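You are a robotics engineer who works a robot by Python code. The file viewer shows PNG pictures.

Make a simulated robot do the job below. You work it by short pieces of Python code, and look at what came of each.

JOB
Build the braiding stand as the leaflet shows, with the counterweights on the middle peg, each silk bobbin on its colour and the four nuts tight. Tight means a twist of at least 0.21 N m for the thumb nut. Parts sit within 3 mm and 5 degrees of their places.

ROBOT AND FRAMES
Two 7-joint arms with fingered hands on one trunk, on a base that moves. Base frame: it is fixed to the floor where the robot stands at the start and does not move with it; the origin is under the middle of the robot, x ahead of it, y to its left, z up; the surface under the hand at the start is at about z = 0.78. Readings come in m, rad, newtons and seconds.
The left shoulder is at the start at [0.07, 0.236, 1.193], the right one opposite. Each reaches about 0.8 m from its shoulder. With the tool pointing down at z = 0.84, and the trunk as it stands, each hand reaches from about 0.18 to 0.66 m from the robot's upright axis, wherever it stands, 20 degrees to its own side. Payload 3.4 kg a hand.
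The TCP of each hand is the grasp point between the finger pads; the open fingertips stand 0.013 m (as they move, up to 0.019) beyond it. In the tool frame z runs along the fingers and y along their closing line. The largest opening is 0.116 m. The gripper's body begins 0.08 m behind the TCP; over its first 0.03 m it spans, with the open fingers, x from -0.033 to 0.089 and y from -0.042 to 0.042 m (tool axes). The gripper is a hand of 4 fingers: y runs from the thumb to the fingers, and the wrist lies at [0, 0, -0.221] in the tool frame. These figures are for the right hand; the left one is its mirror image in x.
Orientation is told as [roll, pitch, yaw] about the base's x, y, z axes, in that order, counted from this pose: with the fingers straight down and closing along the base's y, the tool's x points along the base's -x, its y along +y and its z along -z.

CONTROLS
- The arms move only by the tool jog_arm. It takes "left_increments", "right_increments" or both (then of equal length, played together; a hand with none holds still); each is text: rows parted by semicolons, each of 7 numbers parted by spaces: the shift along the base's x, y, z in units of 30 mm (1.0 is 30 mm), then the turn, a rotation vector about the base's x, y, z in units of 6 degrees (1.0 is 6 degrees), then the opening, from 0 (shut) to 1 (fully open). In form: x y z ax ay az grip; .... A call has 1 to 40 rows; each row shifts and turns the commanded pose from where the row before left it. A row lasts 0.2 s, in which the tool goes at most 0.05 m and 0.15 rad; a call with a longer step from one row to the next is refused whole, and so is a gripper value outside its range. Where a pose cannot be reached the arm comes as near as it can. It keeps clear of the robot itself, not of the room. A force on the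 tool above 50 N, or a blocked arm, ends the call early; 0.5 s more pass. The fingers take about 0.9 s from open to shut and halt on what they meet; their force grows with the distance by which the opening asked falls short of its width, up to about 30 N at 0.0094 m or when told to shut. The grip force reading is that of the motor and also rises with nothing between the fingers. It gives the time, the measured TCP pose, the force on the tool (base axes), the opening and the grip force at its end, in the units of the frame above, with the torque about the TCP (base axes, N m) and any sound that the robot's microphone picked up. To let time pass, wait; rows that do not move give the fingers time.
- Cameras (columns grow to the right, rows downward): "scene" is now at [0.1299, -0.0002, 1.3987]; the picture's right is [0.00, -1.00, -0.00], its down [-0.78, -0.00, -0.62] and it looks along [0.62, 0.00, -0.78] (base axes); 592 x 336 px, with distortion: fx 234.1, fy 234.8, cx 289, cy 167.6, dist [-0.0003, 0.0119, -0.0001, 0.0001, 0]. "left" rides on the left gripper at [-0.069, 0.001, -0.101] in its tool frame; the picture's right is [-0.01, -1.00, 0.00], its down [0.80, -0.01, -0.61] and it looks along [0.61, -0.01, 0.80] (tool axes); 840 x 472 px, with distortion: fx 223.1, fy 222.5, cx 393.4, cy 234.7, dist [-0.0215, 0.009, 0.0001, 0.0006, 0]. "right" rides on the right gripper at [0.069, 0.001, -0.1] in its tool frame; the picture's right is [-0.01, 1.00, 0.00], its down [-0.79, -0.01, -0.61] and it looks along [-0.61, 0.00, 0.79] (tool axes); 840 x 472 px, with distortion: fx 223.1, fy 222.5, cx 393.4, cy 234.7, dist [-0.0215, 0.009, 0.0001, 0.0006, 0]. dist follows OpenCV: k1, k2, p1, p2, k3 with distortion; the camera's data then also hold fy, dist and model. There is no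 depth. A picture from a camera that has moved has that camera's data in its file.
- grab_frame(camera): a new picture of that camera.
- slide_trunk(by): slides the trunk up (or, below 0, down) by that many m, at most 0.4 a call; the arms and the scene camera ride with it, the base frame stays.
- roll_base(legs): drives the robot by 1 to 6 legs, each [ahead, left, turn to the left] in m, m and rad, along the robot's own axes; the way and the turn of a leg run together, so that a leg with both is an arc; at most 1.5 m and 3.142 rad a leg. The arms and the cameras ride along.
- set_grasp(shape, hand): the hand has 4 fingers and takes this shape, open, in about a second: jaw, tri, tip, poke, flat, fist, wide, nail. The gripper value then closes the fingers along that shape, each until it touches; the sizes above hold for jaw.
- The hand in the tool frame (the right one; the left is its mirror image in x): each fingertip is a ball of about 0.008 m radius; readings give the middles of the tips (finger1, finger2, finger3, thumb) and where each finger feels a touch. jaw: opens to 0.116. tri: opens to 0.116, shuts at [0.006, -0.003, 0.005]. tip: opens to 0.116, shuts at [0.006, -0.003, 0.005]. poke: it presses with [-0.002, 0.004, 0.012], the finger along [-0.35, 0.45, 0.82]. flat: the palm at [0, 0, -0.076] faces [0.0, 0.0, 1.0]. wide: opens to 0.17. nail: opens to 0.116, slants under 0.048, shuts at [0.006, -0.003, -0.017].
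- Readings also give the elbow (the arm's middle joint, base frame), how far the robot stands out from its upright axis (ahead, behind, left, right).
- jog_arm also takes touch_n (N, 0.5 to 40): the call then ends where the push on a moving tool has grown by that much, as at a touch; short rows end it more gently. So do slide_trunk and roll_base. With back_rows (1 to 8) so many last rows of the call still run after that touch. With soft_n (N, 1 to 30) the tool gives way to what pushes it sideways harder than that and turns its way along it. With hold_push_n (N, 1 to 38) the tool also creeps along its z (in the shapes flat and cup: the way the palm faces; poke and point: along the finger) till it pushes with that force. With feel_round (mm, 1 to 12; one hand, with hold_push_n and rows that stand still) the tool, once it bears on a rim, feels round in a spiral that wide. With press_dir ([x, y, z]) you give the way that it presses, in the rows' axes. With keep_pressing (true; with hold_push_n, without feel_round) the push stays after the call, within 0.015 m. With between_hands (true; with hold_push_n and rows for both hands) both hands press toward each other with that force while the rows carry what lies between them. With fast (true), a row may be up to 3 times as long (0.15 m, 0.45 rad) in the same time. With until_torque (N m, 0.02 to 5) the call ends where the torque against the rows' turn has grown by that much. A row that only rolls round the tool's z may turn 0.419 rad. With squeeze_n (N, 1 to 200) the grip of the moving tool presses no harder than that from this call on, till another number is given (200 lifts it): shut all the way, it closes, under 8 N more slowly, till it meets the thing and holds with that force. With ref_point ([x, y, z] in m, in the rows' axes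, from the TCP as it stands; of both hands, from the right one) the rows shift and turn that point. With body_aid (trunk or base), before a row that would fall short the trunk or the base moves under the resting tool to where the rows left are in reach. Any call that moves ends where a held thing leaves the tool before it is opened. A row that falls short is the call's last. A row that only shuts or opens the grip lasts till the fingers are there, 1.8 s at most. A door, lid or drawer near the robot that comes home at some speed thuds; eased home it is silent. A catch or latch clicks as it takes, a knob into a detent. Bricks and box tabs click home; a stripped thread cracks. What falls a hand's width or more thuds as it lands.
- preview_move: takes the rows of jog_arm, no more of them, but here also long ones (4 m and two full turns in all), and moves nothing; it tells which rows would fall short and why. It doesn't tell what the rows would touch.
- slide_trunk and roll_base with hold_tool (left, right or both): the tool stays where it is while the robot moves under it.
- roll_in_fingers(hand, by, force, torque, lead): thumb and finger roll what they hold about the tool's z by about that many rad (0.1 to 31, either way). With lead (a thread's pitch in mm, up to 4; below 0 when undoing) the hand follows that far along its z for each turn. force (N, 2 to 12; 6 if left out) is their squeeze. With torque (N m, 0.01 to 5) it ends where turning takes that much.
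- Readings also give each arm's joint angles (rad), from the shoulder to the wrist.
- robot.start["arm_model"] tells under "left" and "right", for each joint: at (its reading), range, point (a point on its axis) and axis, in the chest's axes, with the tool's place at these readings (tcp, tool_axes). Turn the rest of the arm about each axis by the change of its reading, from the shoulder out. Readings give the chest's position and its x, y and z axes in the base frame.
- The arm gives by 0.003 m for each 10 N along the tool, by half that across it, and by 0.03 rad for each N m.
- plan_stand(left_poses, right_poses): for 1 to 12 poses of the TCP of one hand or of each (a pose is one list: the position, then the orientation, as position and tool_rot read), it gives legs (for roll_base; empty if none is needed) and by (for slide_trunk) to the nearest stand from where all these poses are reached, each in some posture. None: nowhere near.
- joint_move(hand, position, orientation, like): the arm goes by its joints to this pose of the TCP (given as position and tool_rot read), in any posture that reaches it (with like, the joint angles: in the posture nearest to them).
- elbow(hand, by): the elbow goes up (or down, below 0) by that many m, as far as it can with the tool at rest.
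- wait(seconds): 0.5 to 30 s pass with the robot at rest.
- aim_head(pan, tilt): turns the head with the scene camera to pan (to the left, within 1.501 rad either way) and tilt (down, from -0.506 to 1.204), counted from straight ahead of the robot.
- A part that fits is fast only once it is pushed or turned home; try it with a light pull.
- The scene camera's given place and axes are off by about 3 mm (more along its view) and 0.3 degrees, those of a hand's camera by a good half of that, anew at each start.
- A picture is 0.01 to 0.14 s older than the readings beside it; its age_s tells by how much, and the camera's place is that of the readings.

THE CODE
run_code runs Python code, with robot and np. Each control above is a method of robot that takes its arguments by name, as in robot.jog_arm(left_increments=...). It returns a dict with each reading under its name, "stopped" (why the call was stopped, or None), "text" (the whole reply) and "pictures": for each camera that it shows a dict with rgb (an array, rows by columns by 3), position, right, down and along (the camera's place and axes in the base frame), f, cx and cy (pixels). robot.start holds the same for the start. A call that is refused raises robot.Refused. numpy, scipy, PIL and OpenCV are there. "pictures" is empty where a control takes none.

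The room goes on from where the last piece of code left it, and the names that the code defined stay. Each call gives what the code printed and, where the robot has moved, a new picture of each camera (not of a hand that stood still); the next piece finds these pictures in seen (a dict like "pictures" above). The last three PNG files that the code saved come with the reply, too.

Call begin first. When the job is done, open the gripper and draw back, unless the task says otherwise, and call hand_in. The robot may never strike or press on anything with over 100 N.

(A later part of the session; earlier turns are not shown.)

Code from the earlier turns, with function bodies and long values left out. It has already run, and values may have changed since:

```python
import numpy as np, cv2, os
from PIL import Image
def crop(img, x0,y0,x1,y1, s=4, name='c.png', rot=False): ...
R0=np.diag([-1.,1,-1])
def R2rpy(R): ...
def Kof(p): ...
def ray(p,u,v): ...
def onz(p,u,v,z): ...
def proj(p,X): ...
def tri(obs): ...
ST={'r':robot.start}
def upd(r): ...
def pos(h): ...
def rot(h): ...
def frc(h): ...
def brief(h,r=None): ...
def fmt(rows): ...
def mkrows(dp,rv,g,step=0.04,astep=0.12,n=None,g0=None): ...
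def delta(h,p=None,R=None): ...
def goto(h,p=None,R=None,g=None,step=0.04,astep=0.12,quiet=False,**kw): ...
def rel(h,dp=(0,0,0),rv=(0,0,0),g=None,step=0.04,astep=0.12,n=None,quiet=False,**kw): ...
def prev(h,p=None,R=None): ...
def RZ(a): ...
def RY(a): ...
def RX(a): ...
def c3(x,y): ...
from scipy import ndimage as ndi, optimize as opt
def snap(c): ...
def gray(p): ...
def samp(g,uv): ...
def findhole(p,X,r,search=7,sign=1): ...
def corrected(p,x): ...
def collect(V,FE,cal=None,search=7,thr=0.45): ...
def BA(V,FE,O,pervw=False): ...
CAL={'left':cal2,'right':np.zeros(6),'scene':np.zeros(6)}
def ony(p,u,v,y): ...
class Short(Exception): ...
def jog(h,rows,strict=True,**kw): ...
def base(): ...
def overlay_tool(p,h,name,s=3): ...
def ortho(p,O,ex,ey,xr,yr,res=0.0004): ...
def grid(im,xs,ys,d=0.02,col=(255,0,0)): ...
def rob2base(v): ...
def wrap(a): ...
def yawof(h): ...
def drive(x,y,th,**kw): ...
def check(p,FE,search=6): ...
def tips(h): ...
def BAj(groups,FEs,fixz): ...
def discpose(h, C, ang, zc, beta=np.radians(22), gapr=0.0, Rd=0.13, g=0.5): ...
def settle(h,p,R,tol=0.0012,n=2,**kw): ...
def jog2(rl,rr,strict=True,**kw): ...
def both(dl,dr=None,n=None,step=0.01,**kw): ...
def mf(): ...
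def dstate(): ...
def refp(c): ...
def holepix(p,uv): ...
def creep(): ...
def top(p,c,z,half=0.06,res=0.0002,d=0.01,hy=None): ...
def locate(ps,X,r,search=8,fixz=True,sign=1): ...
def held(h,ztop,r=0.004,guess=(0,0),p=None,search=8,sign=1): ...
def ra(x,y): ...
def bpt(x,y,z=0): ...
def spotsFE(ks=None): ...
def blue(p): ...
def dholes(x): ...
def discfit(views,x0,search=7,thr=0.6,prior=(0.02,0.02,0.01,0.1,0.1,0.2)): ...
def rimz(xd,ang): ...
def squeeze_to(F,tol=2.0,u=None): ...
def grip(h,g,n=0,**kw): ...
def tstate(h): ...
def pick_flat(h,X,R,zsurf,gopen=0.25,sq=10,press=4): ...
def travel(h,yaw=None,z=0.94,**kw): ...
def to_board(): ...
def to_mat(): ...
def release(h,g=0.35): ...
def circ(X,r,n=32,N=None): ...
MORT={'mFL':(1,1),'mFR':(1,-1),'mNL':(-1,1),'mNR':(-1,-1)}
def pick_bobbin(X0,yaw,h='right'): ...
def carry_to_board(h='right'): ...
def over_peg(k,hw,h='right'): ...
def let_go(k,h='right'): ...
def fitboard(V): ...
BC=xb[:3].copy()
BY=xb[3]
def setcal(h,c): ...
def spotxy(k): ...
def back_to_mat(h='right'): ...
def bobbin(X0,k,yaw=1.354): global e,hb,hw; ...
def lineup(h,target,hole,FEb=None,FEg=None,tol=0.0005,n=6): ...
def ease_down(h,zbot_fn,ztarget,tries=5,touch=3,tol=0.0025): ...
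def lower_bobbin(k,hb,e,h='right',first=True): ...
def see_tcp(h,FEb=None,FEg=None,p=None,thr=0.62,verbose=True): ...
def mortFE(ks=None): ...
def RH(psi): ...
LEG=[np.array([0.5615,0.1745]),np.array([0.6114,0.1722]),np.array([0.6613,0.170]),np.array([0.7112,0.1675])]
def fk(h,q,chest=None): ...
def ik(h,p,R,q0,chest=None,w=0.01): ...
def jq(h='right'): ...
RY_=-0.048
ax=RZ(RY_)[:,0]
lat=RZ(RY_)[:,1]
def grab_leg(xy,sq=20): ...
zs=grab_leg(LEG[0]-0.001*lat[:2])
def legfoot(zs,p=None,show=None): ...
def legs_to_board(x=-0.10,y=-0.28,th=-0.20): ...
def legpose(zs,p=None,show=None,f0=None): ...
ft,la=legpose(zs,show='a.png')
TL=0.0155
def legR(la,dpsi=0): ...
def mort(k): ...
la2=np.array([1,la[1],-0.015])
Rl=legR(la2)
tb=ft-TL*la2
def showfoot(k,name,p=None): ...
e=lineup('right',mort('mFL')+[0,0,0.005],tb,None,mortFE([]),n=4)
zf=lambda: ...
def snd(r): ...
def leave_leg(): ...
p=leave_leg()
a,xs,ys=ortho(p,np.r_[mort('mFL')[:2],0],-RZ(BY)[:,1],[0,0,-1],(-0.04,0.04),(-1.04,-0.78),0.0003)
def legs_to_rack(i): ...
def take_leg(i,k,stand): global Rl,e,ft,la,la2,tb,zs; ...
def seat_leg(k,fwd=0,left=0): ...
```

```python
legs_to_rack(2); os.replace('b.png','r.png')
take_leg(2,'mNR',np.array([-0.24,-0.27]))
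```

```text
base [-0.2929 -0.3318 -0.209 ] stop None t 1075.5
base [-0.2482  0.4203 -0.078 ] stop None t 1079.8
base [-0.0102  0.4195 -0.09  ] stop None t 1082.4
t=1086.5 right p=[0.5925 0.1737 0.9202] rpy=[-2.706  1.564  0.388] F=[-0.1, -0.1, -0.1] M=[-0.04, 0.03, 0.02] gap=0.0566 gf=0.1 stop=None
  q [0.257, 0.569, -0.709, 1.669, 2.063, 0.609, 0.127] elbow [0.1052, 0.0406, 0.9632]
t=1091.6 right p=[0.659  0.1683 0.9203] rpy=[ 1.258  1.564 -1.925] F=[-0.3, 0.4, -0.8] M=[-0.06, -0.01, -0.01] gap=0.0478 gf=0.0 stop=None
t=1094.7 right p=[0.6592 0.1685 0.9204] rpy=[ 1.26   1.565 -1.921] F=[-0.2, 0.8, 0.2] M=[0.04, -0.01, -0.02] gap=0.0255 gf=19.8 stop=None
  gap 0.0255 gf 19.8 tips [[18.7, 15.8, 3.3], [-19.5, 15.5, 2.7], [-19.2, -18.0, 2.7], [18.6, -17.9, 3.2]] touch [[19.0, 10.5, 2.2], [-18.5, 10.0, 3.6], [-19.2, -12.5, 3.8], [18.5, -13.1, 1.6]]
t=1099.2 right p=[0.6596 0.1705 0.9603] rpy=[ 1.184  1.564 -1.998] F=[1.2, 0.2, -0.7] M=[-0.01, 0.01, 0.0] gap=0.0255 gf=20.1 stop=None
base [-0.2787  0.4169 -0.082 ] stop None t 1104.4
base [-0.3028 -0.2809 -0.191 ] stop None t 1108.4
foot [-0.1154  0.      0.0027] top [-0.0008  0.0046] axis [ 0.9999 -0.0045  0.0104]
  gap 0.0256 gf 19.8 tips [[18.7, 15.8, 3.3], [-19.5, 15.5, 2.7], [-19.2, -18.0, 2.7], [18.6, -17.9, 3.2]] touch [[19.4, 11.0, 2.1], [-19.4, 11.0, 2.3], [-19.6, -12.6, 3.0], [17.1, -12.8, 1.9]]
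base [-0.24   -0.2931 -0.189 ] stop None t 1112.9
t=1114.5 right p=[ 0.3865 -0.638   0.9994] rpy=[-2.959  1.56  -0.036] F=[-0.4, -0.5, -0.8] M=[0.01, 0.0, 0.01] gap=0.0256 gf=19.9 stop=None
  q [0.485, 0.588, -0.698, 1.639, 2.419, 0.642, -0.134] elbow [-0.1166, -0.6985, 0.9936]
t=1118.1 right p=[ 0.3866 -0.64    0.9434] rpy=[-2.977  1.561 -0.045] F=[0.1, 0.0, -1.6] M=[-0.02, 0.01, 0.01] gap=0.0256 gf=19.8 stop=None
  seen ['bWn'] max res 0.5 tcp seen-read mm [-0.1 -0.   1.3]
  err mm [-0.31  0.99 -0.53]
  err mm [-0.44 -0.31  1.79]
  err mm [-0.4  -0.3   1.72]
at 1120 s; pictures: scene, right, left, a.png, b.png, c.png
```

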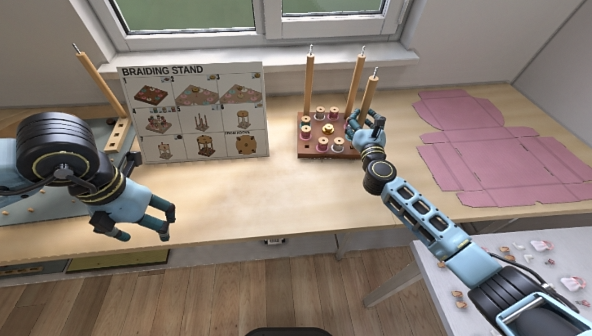

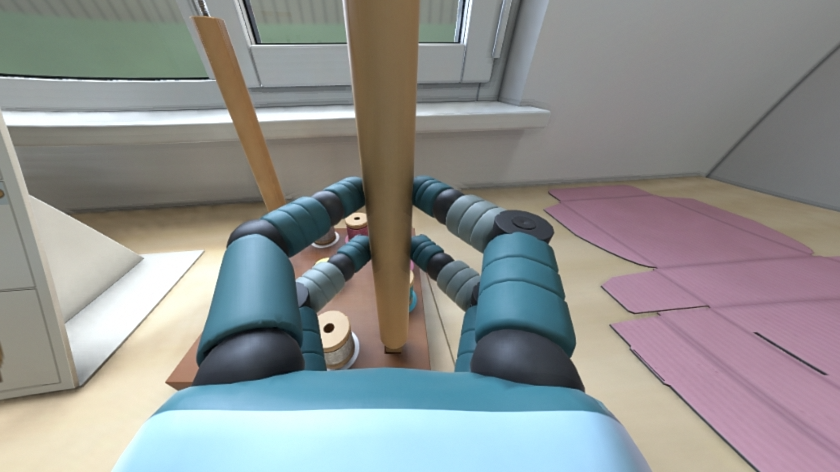

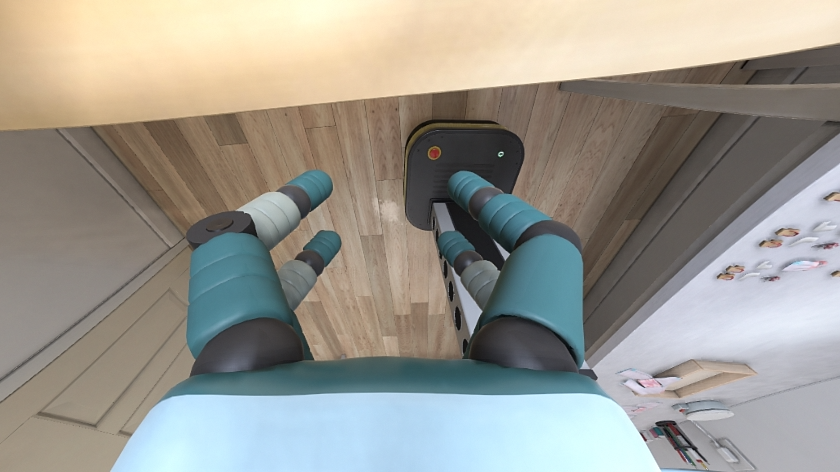

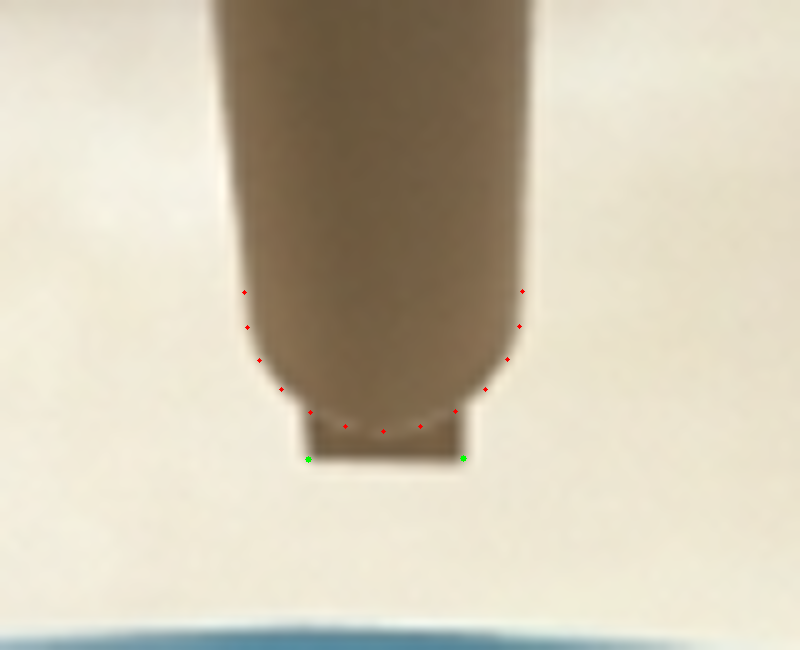

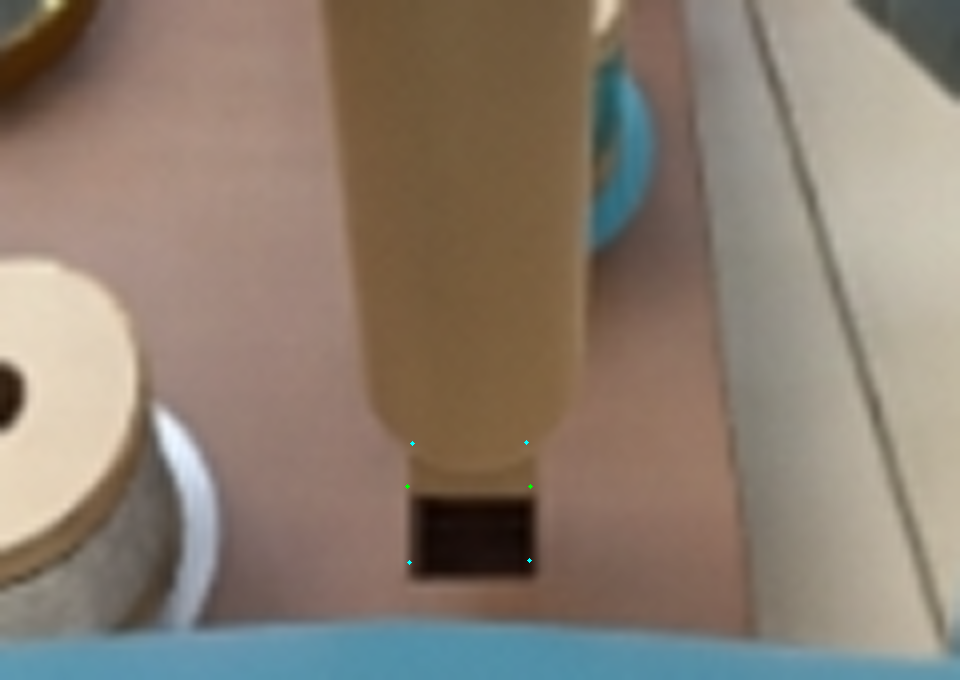

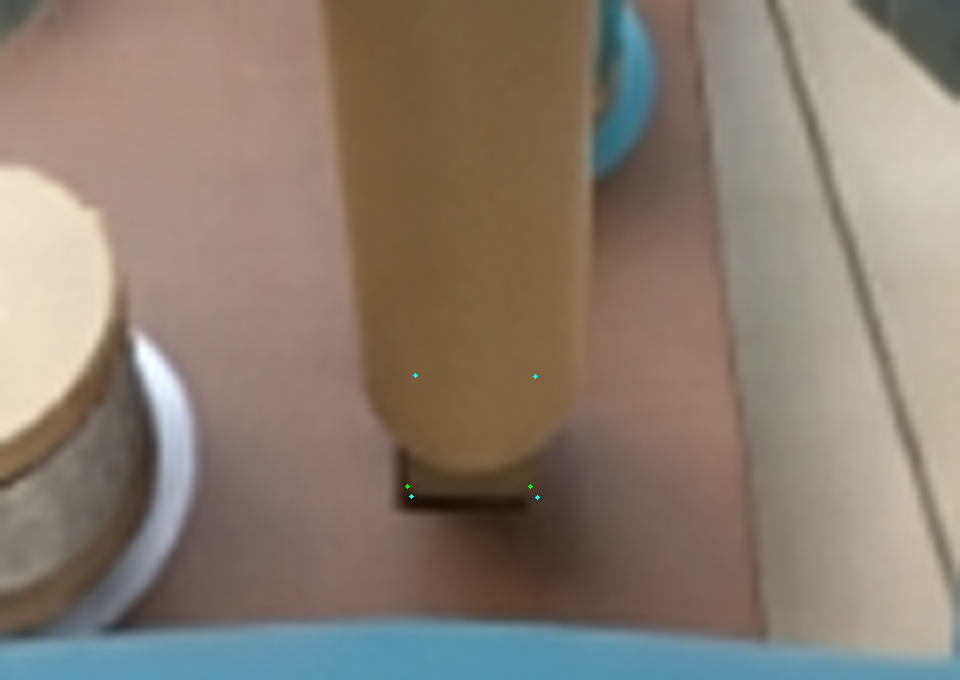

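```python
seat_leg('mNR',0.0,0.0010)
legs_to_rack(3)
take_leg(3,'mNL',np.array([-0.22,-0.15]))
```

```text
t=1126.6 right p=[ 0.3881 -0.6384  0.9231] rpy=[-2.859  1.562  0.071] F=[-0.1, 0.6, 1.1] M=[0.04, 0.01, -0.02] gap=0.0256 gf=20.0 stop=stopped in row 25 (right hand): the force on the tool changed by as much as was asked; the commanded pose now lies on the row's line, as far along as the tool got
shoulder z 0.8077276230446303
t=1128.3 right p=[ 0.3877 -0.6374  0.9236] rpy=[-2.971  1.562 -0.041] F=[1.1, -0.9, 2.1] M=[0.0, -0.04, 0.03] gap=0.0257 gf=19.8 stop=stopped in row 5 (right hand): the force on the tool changed by as much as was asked; the commanded pose now lies on the row's line, as far along as the tool got
shoulder z 0.8082282369692242
t=1131.0 right p=[ 0.3874 -0.6372  0.9238] rpy=[-3.026  1.561 -0.095] F=[-0.3, -0.5, -0.1] M=[-0.01, 0.01, 0.01] gap=0.0514 gf=0.0 stop=None
base [-0.3013 -0.2924 -0.192 ] stop None t 1136.9
base [-0.2492  0.4241 -0.083 ] stop None t 1141.3
base [ 0.0367  0.4217 -0.08  ] stop None t 1143.9
t=1147.3 right p=[0.6415 0.171  0.9192] rpy=[-0.311  1.567  2.786] F=[-0.4, 0.0, -0.1] M=[0.01, 0.0, 0.02] gap=0.0573 gf=0.1 stop=None
  q [0.215, 0.569, -0.653, 1.689, 2.073, 0.578, 0.094] elbow [0.1532, 0.04, 0.9614]
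t=1150.5 right p=[0.7084 0.1671 0.9192] rpy=[-3.055  1.568  0.036] F=[0.3, 0.1, 0.3] M=[0.01, -0.01, -0.01] gap=0.0485 gf=0.0 stop=None
t=1153.7 right p=[0.7083 0.1671 0.9192] rpy=[-2.896  1.567  0.196] F=[0.4, 0.5, 0.8] M=[0.01, 0.0, 0.01] gap=0.0248 gf=19.4 stop=None
  gap 0.0248 gf 19.4 tips [[19.2, 16.2, 3.4], [-18.8, 17.1, 4.6], [-19.6, -16.7, 3.9], [18.3, -18.2, 3.4]] touch [[19.0, 10.3, 3.2], [-19.5, 11.7, 3.1], [-18.9, -12.6, 2.7], [17.9, -13.0, 2.7]]
t=1158.1 right p=[0.7089 0.1666 0.9599] rpy=[ 2.988  1.568 -0.205] F=[0.7, 0.1, -0.3] M=[0.04, 0.03, -0.01] gap=0.025 gf=19.8 stop=None
base [-0.2733  0.4187 -0.071 ] stop None t 1163.6
base [-0.3095 -0.145  -0.196 ] stop None t 1167.0
foot [-0.1142  0.0016  0.0011] top [-0.0013  0.0072] axis [ 0.9993 -0.0165  0.035 ]
  gap 0.0234 gf 19.9 tips [[19.1, 15.2, 2.6], [-18.6, 16.5, 2.6], [-19.6, -16.7, 3.9], [17.8, -18.3, 4.2]] touch [[18.1, 10.8, 1.5], [-18.6, 12.0, 3.4], [-18.5, -12.3, 2.8], [18.1, -12.3, 2.8]]
base [-0.2201 -0.1685 -0.2   ] stop None t 1171.6
t=1173.3 right p=[ 0.4189 -0.485   0.9977] rpy=[-2.565  1.54   0.366] F=[-0.2, 0.5, -0.5] M=[0.0, -0.02, -0.01] gap=0.0232 gf=20.1 stop=None
  q [0.487, 0.475, -0.686, 1.59, 2.353, 0.635, -0.152] elbow [-0.0821, -0.5473, 0.9805]
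t=1177.9 right p=[ 0.4192 -0.4868  0.9426] rpy=[-2.677  1.537  0.244] F=[0.0, 0.0, -0.3] M=[0.0, -0.01, 0.01] gap=0.0233 gf=19.9 stop=None
no features
  err mm [-0.28  0.01  0.32]
at 1178 s; pictures: scene, right, left, a.png, b.png, c.png
```

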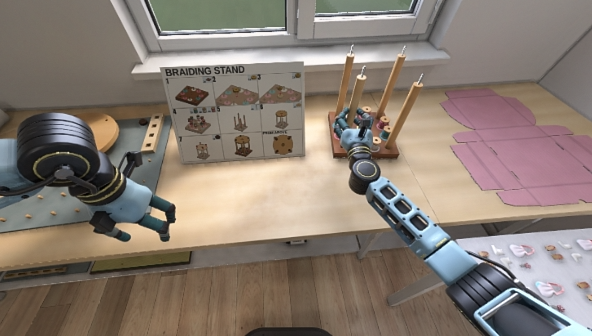

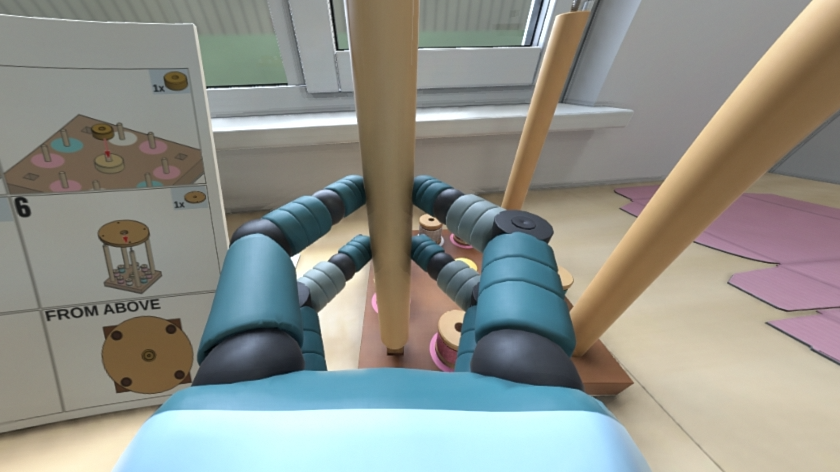

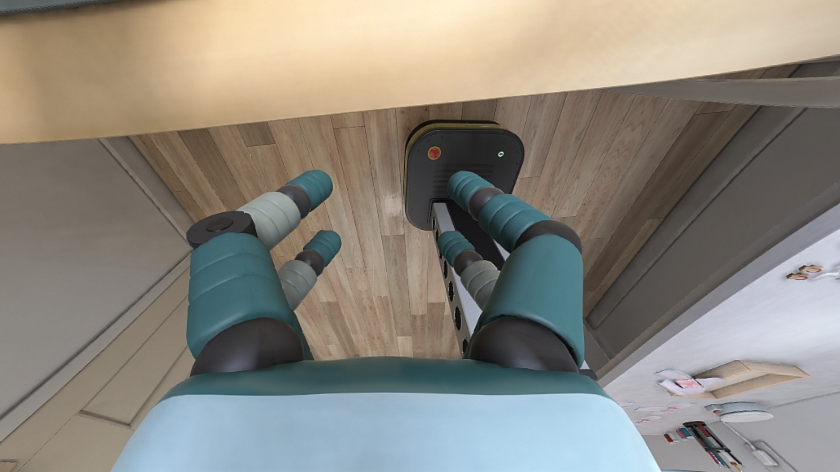

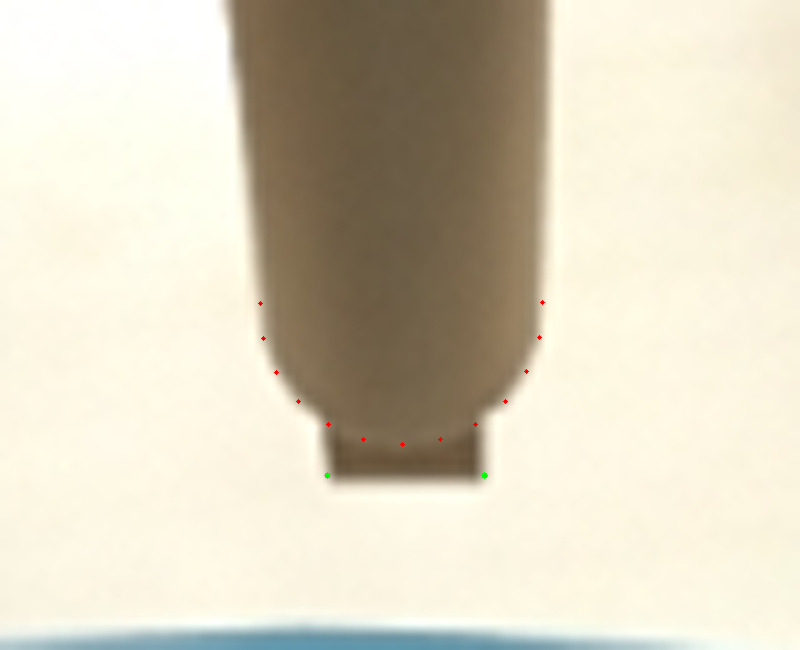

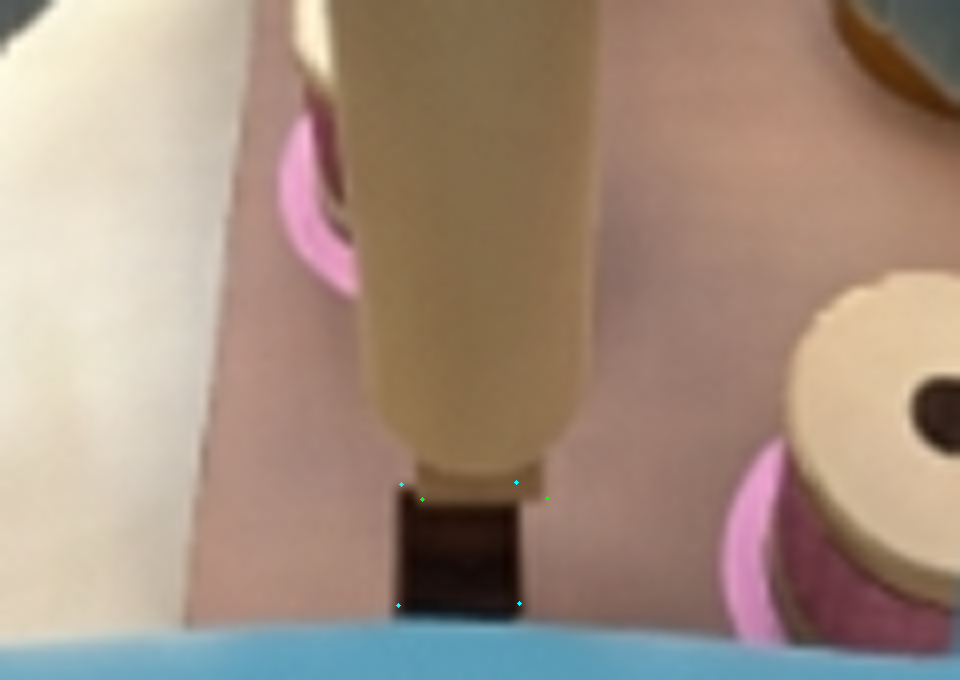

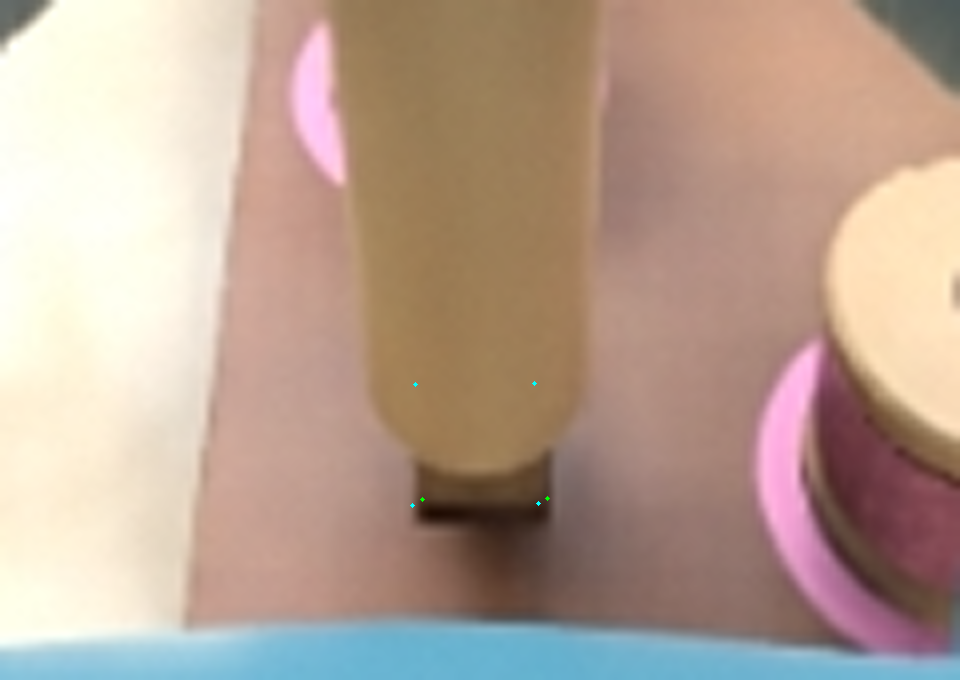

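```python
seat_leg('mNL',0.0004,-0.0003)
rel('right',-0.08*RZ(BY)[:,0]+[0,0,0.06],step=0.02)
goto('right',[0.25,-0.53,1.03],RH(BY),g=1.0); upd(robot.wait(seconds=0.5)); pv1=snap('right'); crop(pv1['rgb'],200,0,600,370,3,'c.png')
```

```text
t=1184.4 right p=[ 0.4195 -0.4868  0.9221] rpy=[-2.644  1.537  0.276] F=[0.6, 0.6, 0.9] M=[0.04, -0.02, 0.02] gap=0.0233 gf=19.6 stop=stopped in row 26 (right hand): the force on the tool changed by as much as was asked; the commanded pose now lies on the row's line, as far along as the tool got
shoulder z 0.8079736158389517
t=1186.1 right p=[ 0.4197 -0.4869  0.922 ] rpy=[-2.648  1.535  0.273] F=[0.9, 0.3, 2.4] M=[0.05, -0.04, 0.01] gap=0.0233 gf=20.1 stop=stopped in row 5 (right hand): the force on the tool changed by as much as was asked; the commanded pose now lies on the row's line, as far along as the tool got
shoulder z 0.8078823325054564
t=1189.0 right p=[ 0.4196 -0.4866  0.9224] rpy=[-2.682  1.537  0.235] F=[0.3, -0.7, -0.2] M=[0.01, -0.01, -0.04] gap=0.0518 gf=0.0 stop=None
t=1193.5 right p=[ 0.2705 -0.4554  0.9819] rpy=[-2.673  1.537  0.249] F=[0.6, 0.1, -0.5] M=[-0.01, 0.0, 0.01] gap=0.0518 gf=0.0 stop=None
t=1194.7 right p=[ 0.2534 -0.5307  1.0295] rpy=[-1.58   1.564  1.345] F=[-0.5, 0.1, -0.1] M=[-0.02, 0.05, 0.0] gap=0.1158 gf=0.1 stop=None
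at 1195 s; pictures: scene, right, a.png, b.png, c.png
```

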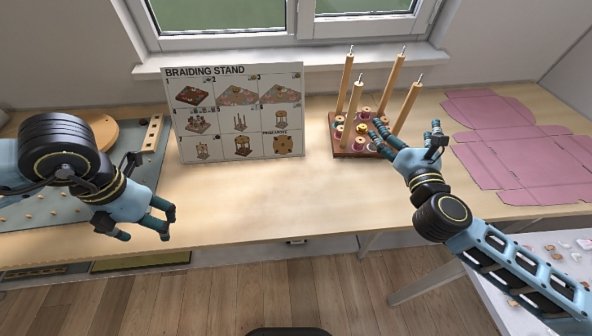

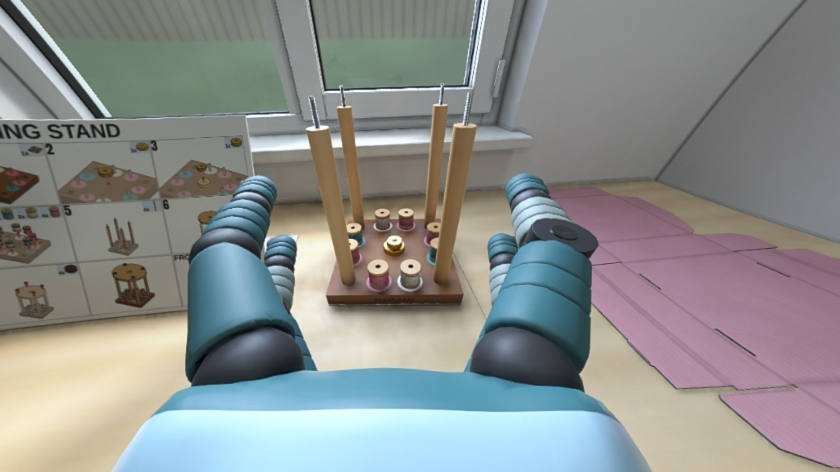

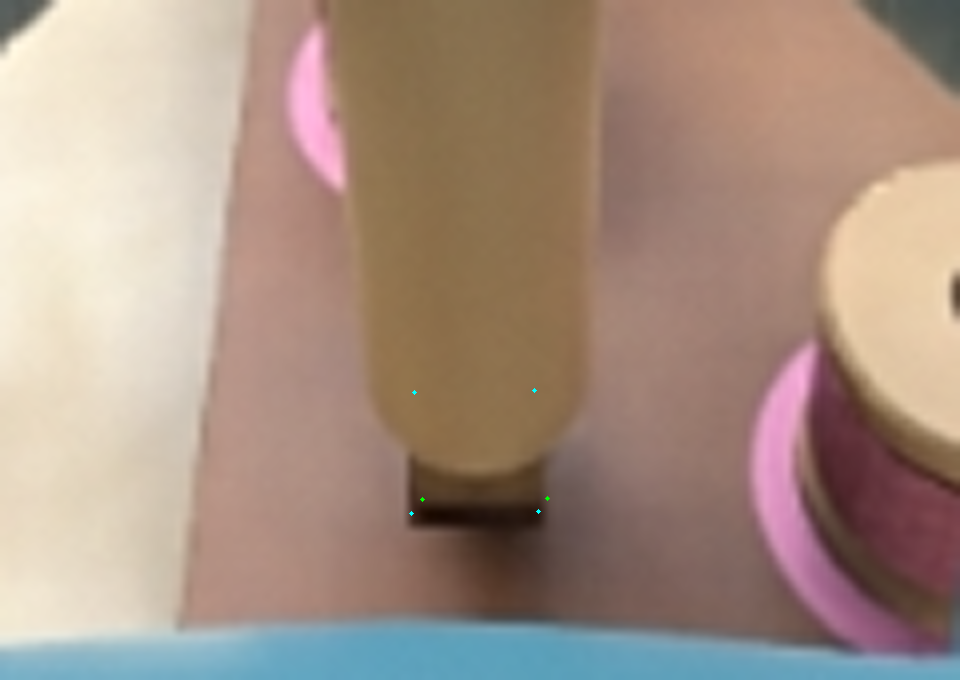

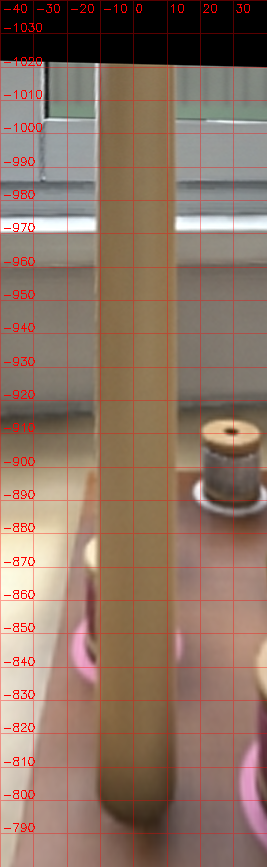

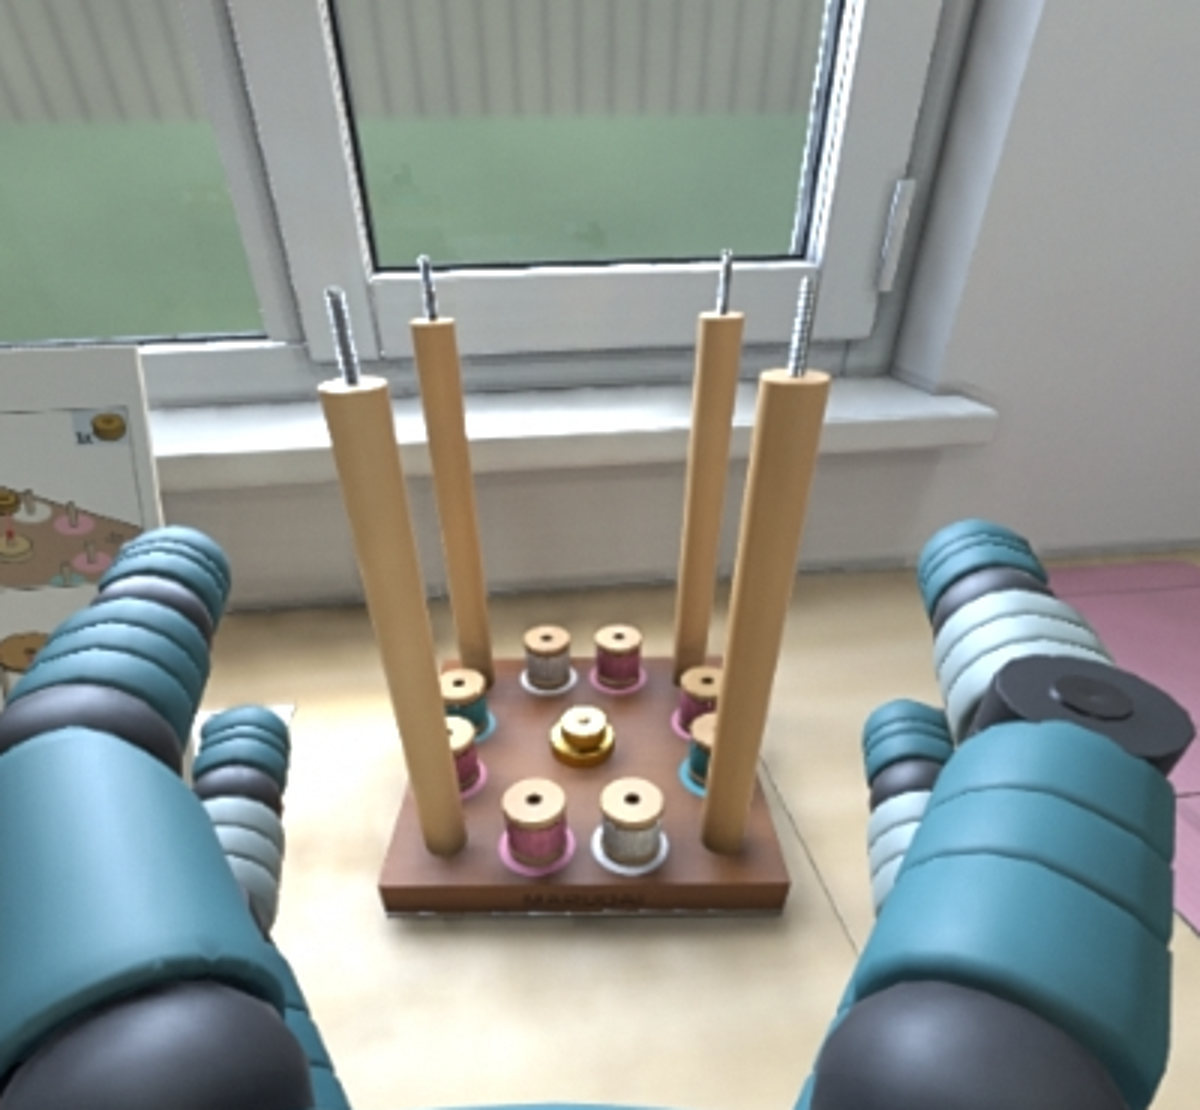

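```python
goto('right',rob2base([0.55,-0.22,1.05]),RH(base()[2]),step=0.02,quiet=True) if False else None
drive(-0.45,-0.10,-0.1)
goto('right',rob2base([0.56,-0.22,1.05]),RH(base()[2]),step=0.02)
pt=rob2base([0.40,-0.24,1.0]); Rt_=RZ(np.pi+base()[2])@R0
q,e_=ik('right',pt,Rt_,np.array([1.2,1.0,-1.1,2.0,-1.5,1.7,0.0])); print(q,e_)
r=upd(robot.joint_move(hand='right',position=[float(x) for x in pt],orientation=[float(x) for x in R2rpy(Rt_)],like=[float(x) for x in q])); brief('right'); jq()
r=upd(robot.slide_trunk(by=0.21)); print(r['stopped'],r['chest position'],r['trunk travel left (down, up)']); brief('left'); brief('right')
drive(-0.15,-0.25,-0.45); drive(0.02,-0.31,-0.5); brief('left'); brief('right')
```

```text
base [-0.4452 -0.0973 -0.103 ] stop None t 1197.1
t=1198.2 right p=[ 0.087  -0.372   1.0531] rpy=[ 1.238  1.568 -2.013] F=[0.2, 0.5, -0.4] M=[0.04, 0.02, 0.0] gap=0.1158 gf=0.0 stop=None
[ 1.2473  1.1073 -1.1097  2.1224 -1.6039  1.7895 -0.5902] 6.679406701230128e-05
t=1202.4 right p=[-0.0728 -0.3776  1.    ] rpy=[-0.002 -0.004  3.039] F=[-0.4, -0.1, 0.1] M=[0.0, -0.02, -0.01] gap=0.1158 gf=0.1 stop=None
  q [1.314, 1.133, -1.185, 2.136, -1.58, 1.756, -0.585] elbow [-0.2859, -0.5915, 1.1668]
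None [-0.4424, -0.0986, 1.4011] [-0.907, 0.033]
t=1205.6 left p=[-0.0952  0.1409  1.1774] rpy=[ 0.005 -0.001 -0.1  ] F=[0.0, 0.1, 0.1] M=[-0.02, 0.02, -0.02] gap=0.0571 gf=0.1 stop=None
t=1205.6 right p=[-0.0732 -0.3768  1.209 ] rpy=[-0.001 -0.004  3.039] F=[-0.6, -0.6, -0.3] M=[0.02, 0.03, -0.01] gap=0.1158 gf=0.1 stop=None
base [-0.1498 -0.2566 -0.458 ] stop None t 1208.6
base [ 0.0243 -0.3044 -0.498 ] stop None t 1210.8
t=1210.8 left p=[ 0.4454 -0.2239  1.177 ] rpy=[ 0.004  0.001 -0.5  ] F=[-1.0, 0.4, 0.7] M=[0.0, -0.02, -0.02] gap=0.0571 gf=0.1 stop=None
t=1210.8 right p=[ 0.2654 -0.7112  1.2091] rpy=[ 0.002 -0.005  2.64 ] F=[0.5, 0.4, 0.2] M=[-0.02, -0.03, -0.01] gap=0.1158 gf=0.0 stop=None
at 1211 s; pictures: scene, right, left
```

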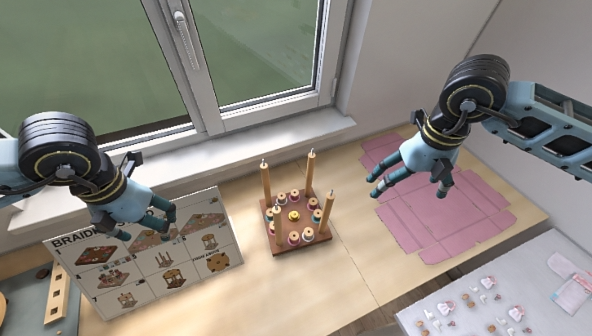

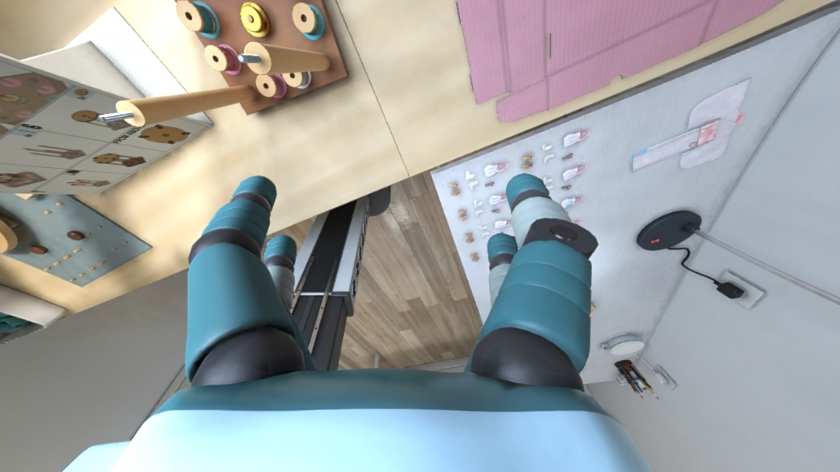

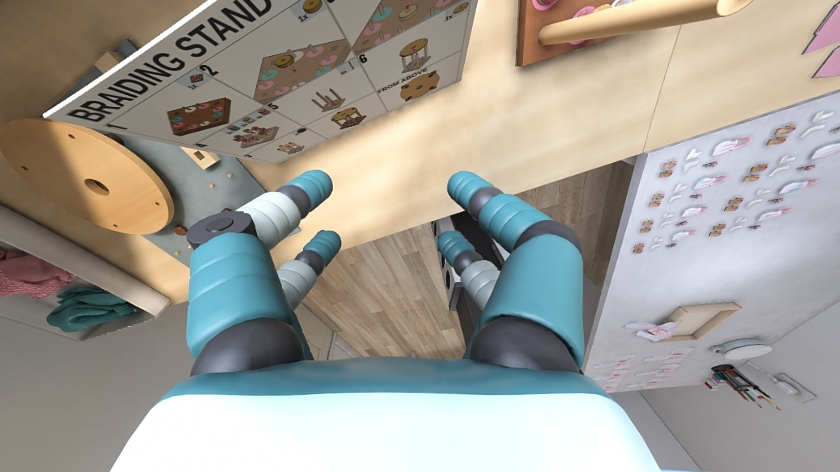

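```python
VS=[]
for pp,R in [([0.46,-0.575,1.18],RZ(BY)@RY(-0.5)@RZ(np.pi)@R0),([0.48,-0.58,1.15],RZ(BY+np.pi)@R0),([0.48,-0.58,1.15],RZ(BY+np.pi*0.75)@R0),([0.48,-0.58,1.15],RZ(BY+np.pi/2)@R0),([0.48,-0.58,1.15],RZ(BY+np.pi/4)@R0),([0.47,-0.58,1.15],RZ(BY)@R0),([0.48,-0.58,1.15],RZ(BY+np.pi*0.9)@R0),([0.48,-0.58,1.15],RZ(BY+np.pi*1.25)@R0)]:
    goto('right',pp,R,quiet=True); upd(robot.wait(seconds=0.5)); VS.append(snap('right'))
tiles=[]
for p in VS:
    tiles.append(np.vstack([top(p,mort(k),1.048,0.024,0.0003,0.1) [:160,:160] for k in MORT]))
Image.fromarray(np.hstack(tiles)).save('a.png')
crop(VS[0]['rgb'],200,20,600,370,3,'b.png')
```

```text
at 1234 s; pictures: scene, right, a.png, b.png
```

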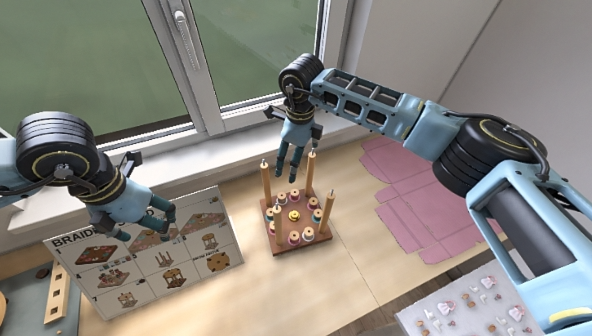

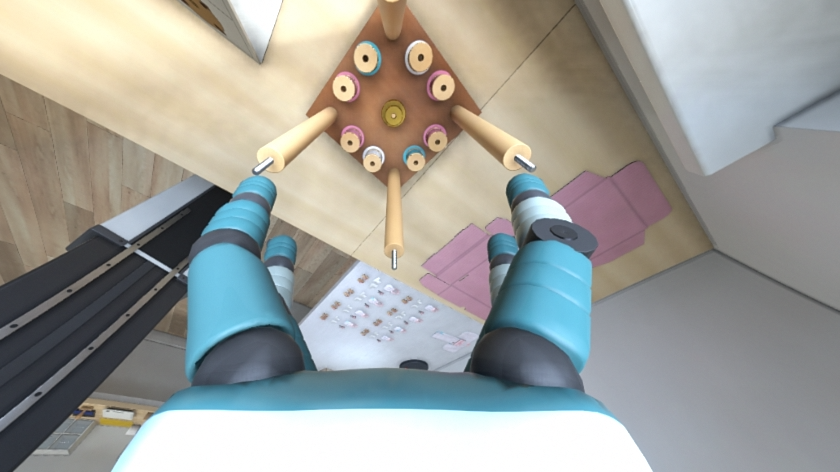

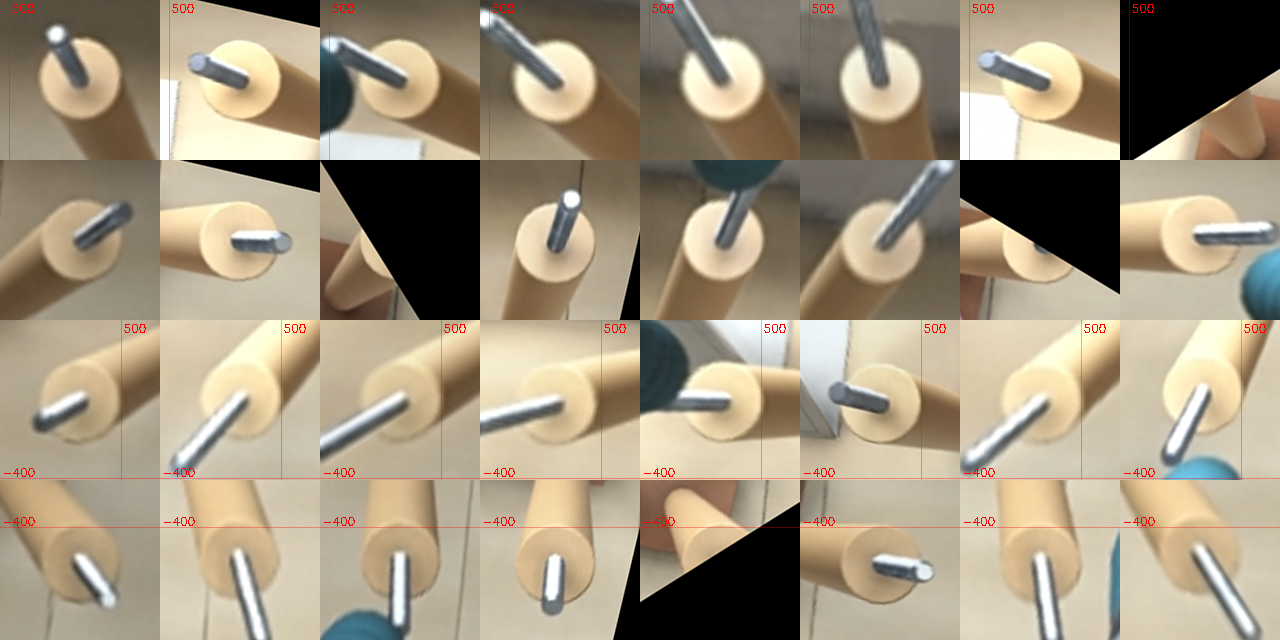

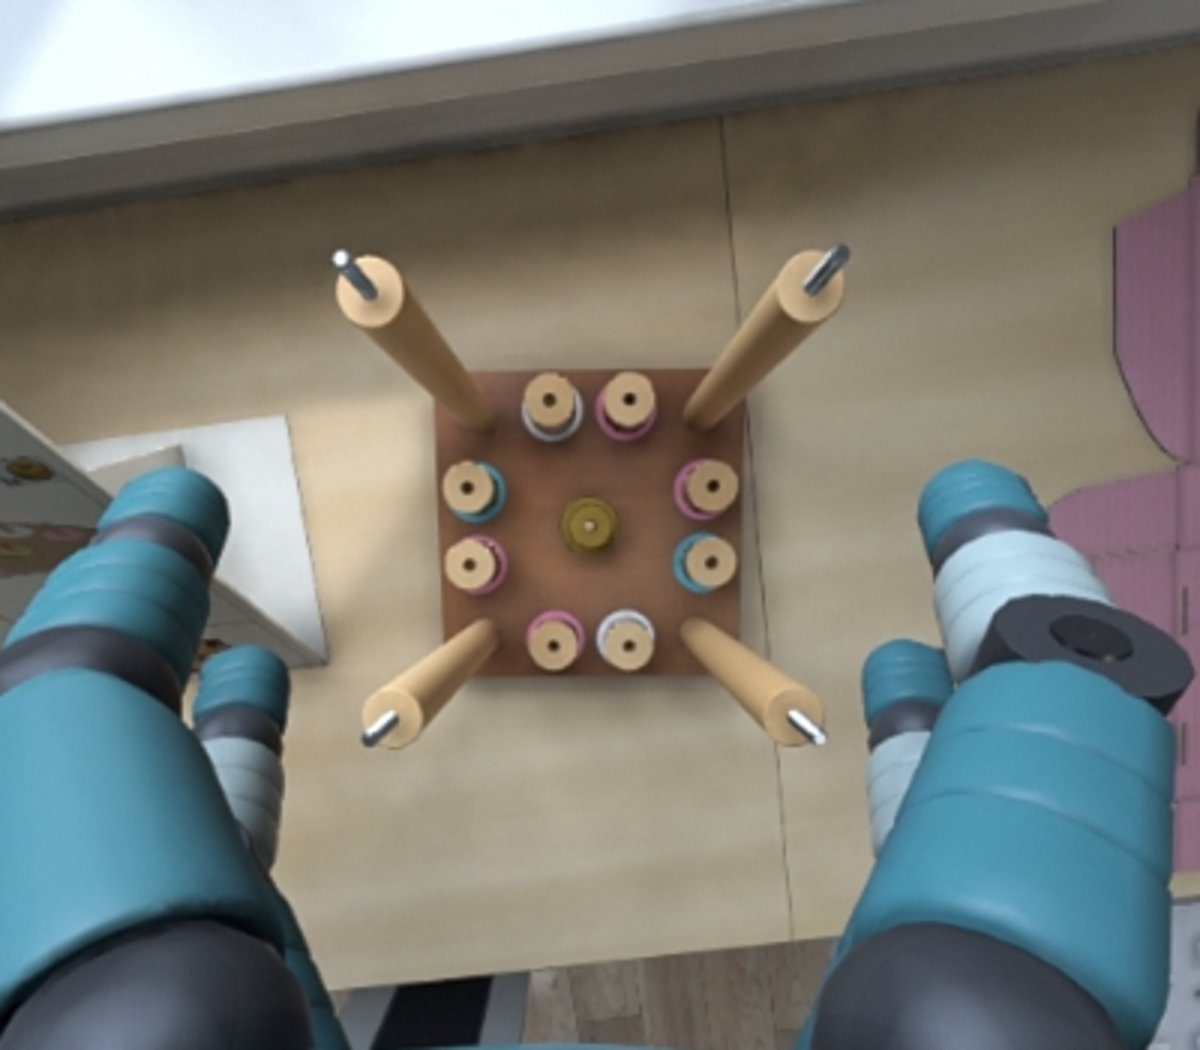

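```python
def fitcircle(p,X,r,search=0.003,res=0.0003):
    half=r+search+0.004
    a,xs,ys=ortho(p,[X[0],X[1],X[2]],[1,0,0],[0,1,0],(-half,half+res/2),(-half,half+res/2),res)
    if (a.sum(2)==0).mean()>0.02: return None
    im=[ndi.gaussian_filter(a[...,c].astype(float),1.0) for c in range(3)]
    th=np.linspace(0,2*np.pi,48,endpoint=False); d=np.c_[np.cos(th),np.sin(th)]
    def sc(c,rr=r):
        A=(c+d*(rr-0.0008)+half)/res;B=(c+d*(rr+0.0008)+half)/res
        return np.sqrt(np.sqrt(sum((samp(i,A)-samp(i,B))**2 for i in im))+1).mean()
    g=np.arange(-search,search+1e-6,0.0005); s,x,y=max((sc(np.array([x,y])),x,y) for x in g for y in g)
    o=opt.minimize(lambda v:-sc(v[:2],v[2]),[x,y,r],method='Nelder-Mead',options=dict(initial_simplex=np.array([x,y,r])+np.vstack([np.zeros(3),np.eye(3)*3e-4]),xatol=2e-5))
    return o.x,-o.fun
STUD={}
for k in MORT:
    F=[fitcircle(p,np.r_[mort(k)[:2],1.048],0.012) for p in VS]; F=np.array([f[0] for f in F if f and abs(f[0][2]-0.012)<0.0006])
    print(k,len(F),np.round(np.median(F,0)*1000,2),np.round(F.std(0)*1000,2)); STUD[k]=np.r_[mort(k)[:2]+np.median(F,0)[:2],1.048]
def tile2X(k,x,y): m=mort(k); return np.array([m[0]+0.024-y*0.0003,m[1]+0.024-x*0.0003,1.048])
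def raysX(obs):
    A=np.zeros((3,3));b=np.zeros(3)
    for p,X in obs:
        o=corrected(p,CAL['right'])['position'];d=X-o;d/=np.linalg.norm(d);M=np.eye(3)-np.outer(d,d);A+=M;b+=M@o
    return np.linalg.solve(A,b)
print(raysX([(VS[0],tile2X('mFL',57,35)),(VS[1],tile2X('mFL',37,63))]),STUD['mFL'])
print(raysX([(VS[3],tile2X('mFR',91,40)),(VS[1],tile2X('mFR',124,82))]),STUD['mFR'])
goto('right',rob2base([0.36,-0.22,1.2]),RZ(np.pi+base()[2])@R0,step=0.03,quiet=True)
drive(-0.18,-0.20,-0.41)
r=upd(robot.slide_trunk(by=-0.21)); print(r['stopped'],r['chest position']); brief('left'); brief('right')
drive(-0.10,0.62,-0.41); drive(0.085,0.62,-0.41)
goto('left',[0.60,0.44,0.96],RZ(-0.41)@RY(-0.4)@R0,g=1.0); upd(robot.wait(seconds=0.5)); v1=snap('left')
Image.fromarray(top(v1,[0.617,0.408],0.834,0.15,0.0003,0.02)).save('a.png')
```

```text
mFL 7 [ 0.04  0.11 11.99] [0.39 0.64 0.11]
mFR 6 [ 0.15  0.04 11.78] [0.91 0.8  0.1 ]
mNL 8 [ 0.33 -0.21 11.76] [1.47 0.55 0.14]
mNR 7 [-1.46 -0.1  11.9 ] [1.   0.51 0.09]
[ 0.5751 -0.5218  1.0779] [ 0.5755 -0.5211  1.048 ]
[ 0.5413 -0.6726  1.0768] [ 0.5421 -0.6731  1.048 ]
base [-0.1765 -0.2015 -0.415 ] stop None t 1238.9
None [-0.1738, -0.2028, 1.1921]
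t=1241.9 left p=[ 0.2311 -0.0833  0.9687] rpy=[ 0.003  0.    -0.412] F=[0.5, -0.4, 1.6] M=[-0.01, -0.01, -0.02] gap=0.0571 gf=0.0 stop=None
t=1241.9 right p=[ 0.0624 -0.5468  0.99  ] rpy=[0.    0.005 2.736] F=[-0.3, -0.6, -0.8] M=[-0.03, 0.0, 0.02] gap=0.1158 gf=0.0 stop=None
base [-0.1012  0.6162 -0.41  ] stop None t 1246.2
base [ 0.0879  0.6252 -0.411 ] stop None t 1248.5
t=1251.6 left p=[0.6006 0.4407 0.9578] rpy=[ 0.005 -0.399 -0.409] F=[0.0, 0.1, 0.6] M=[-0.01, 0.0, 0.0] gap=0.1153 gf=0.1 stop=None
at 1252 s; pictures: scene, right, left, a.png
```

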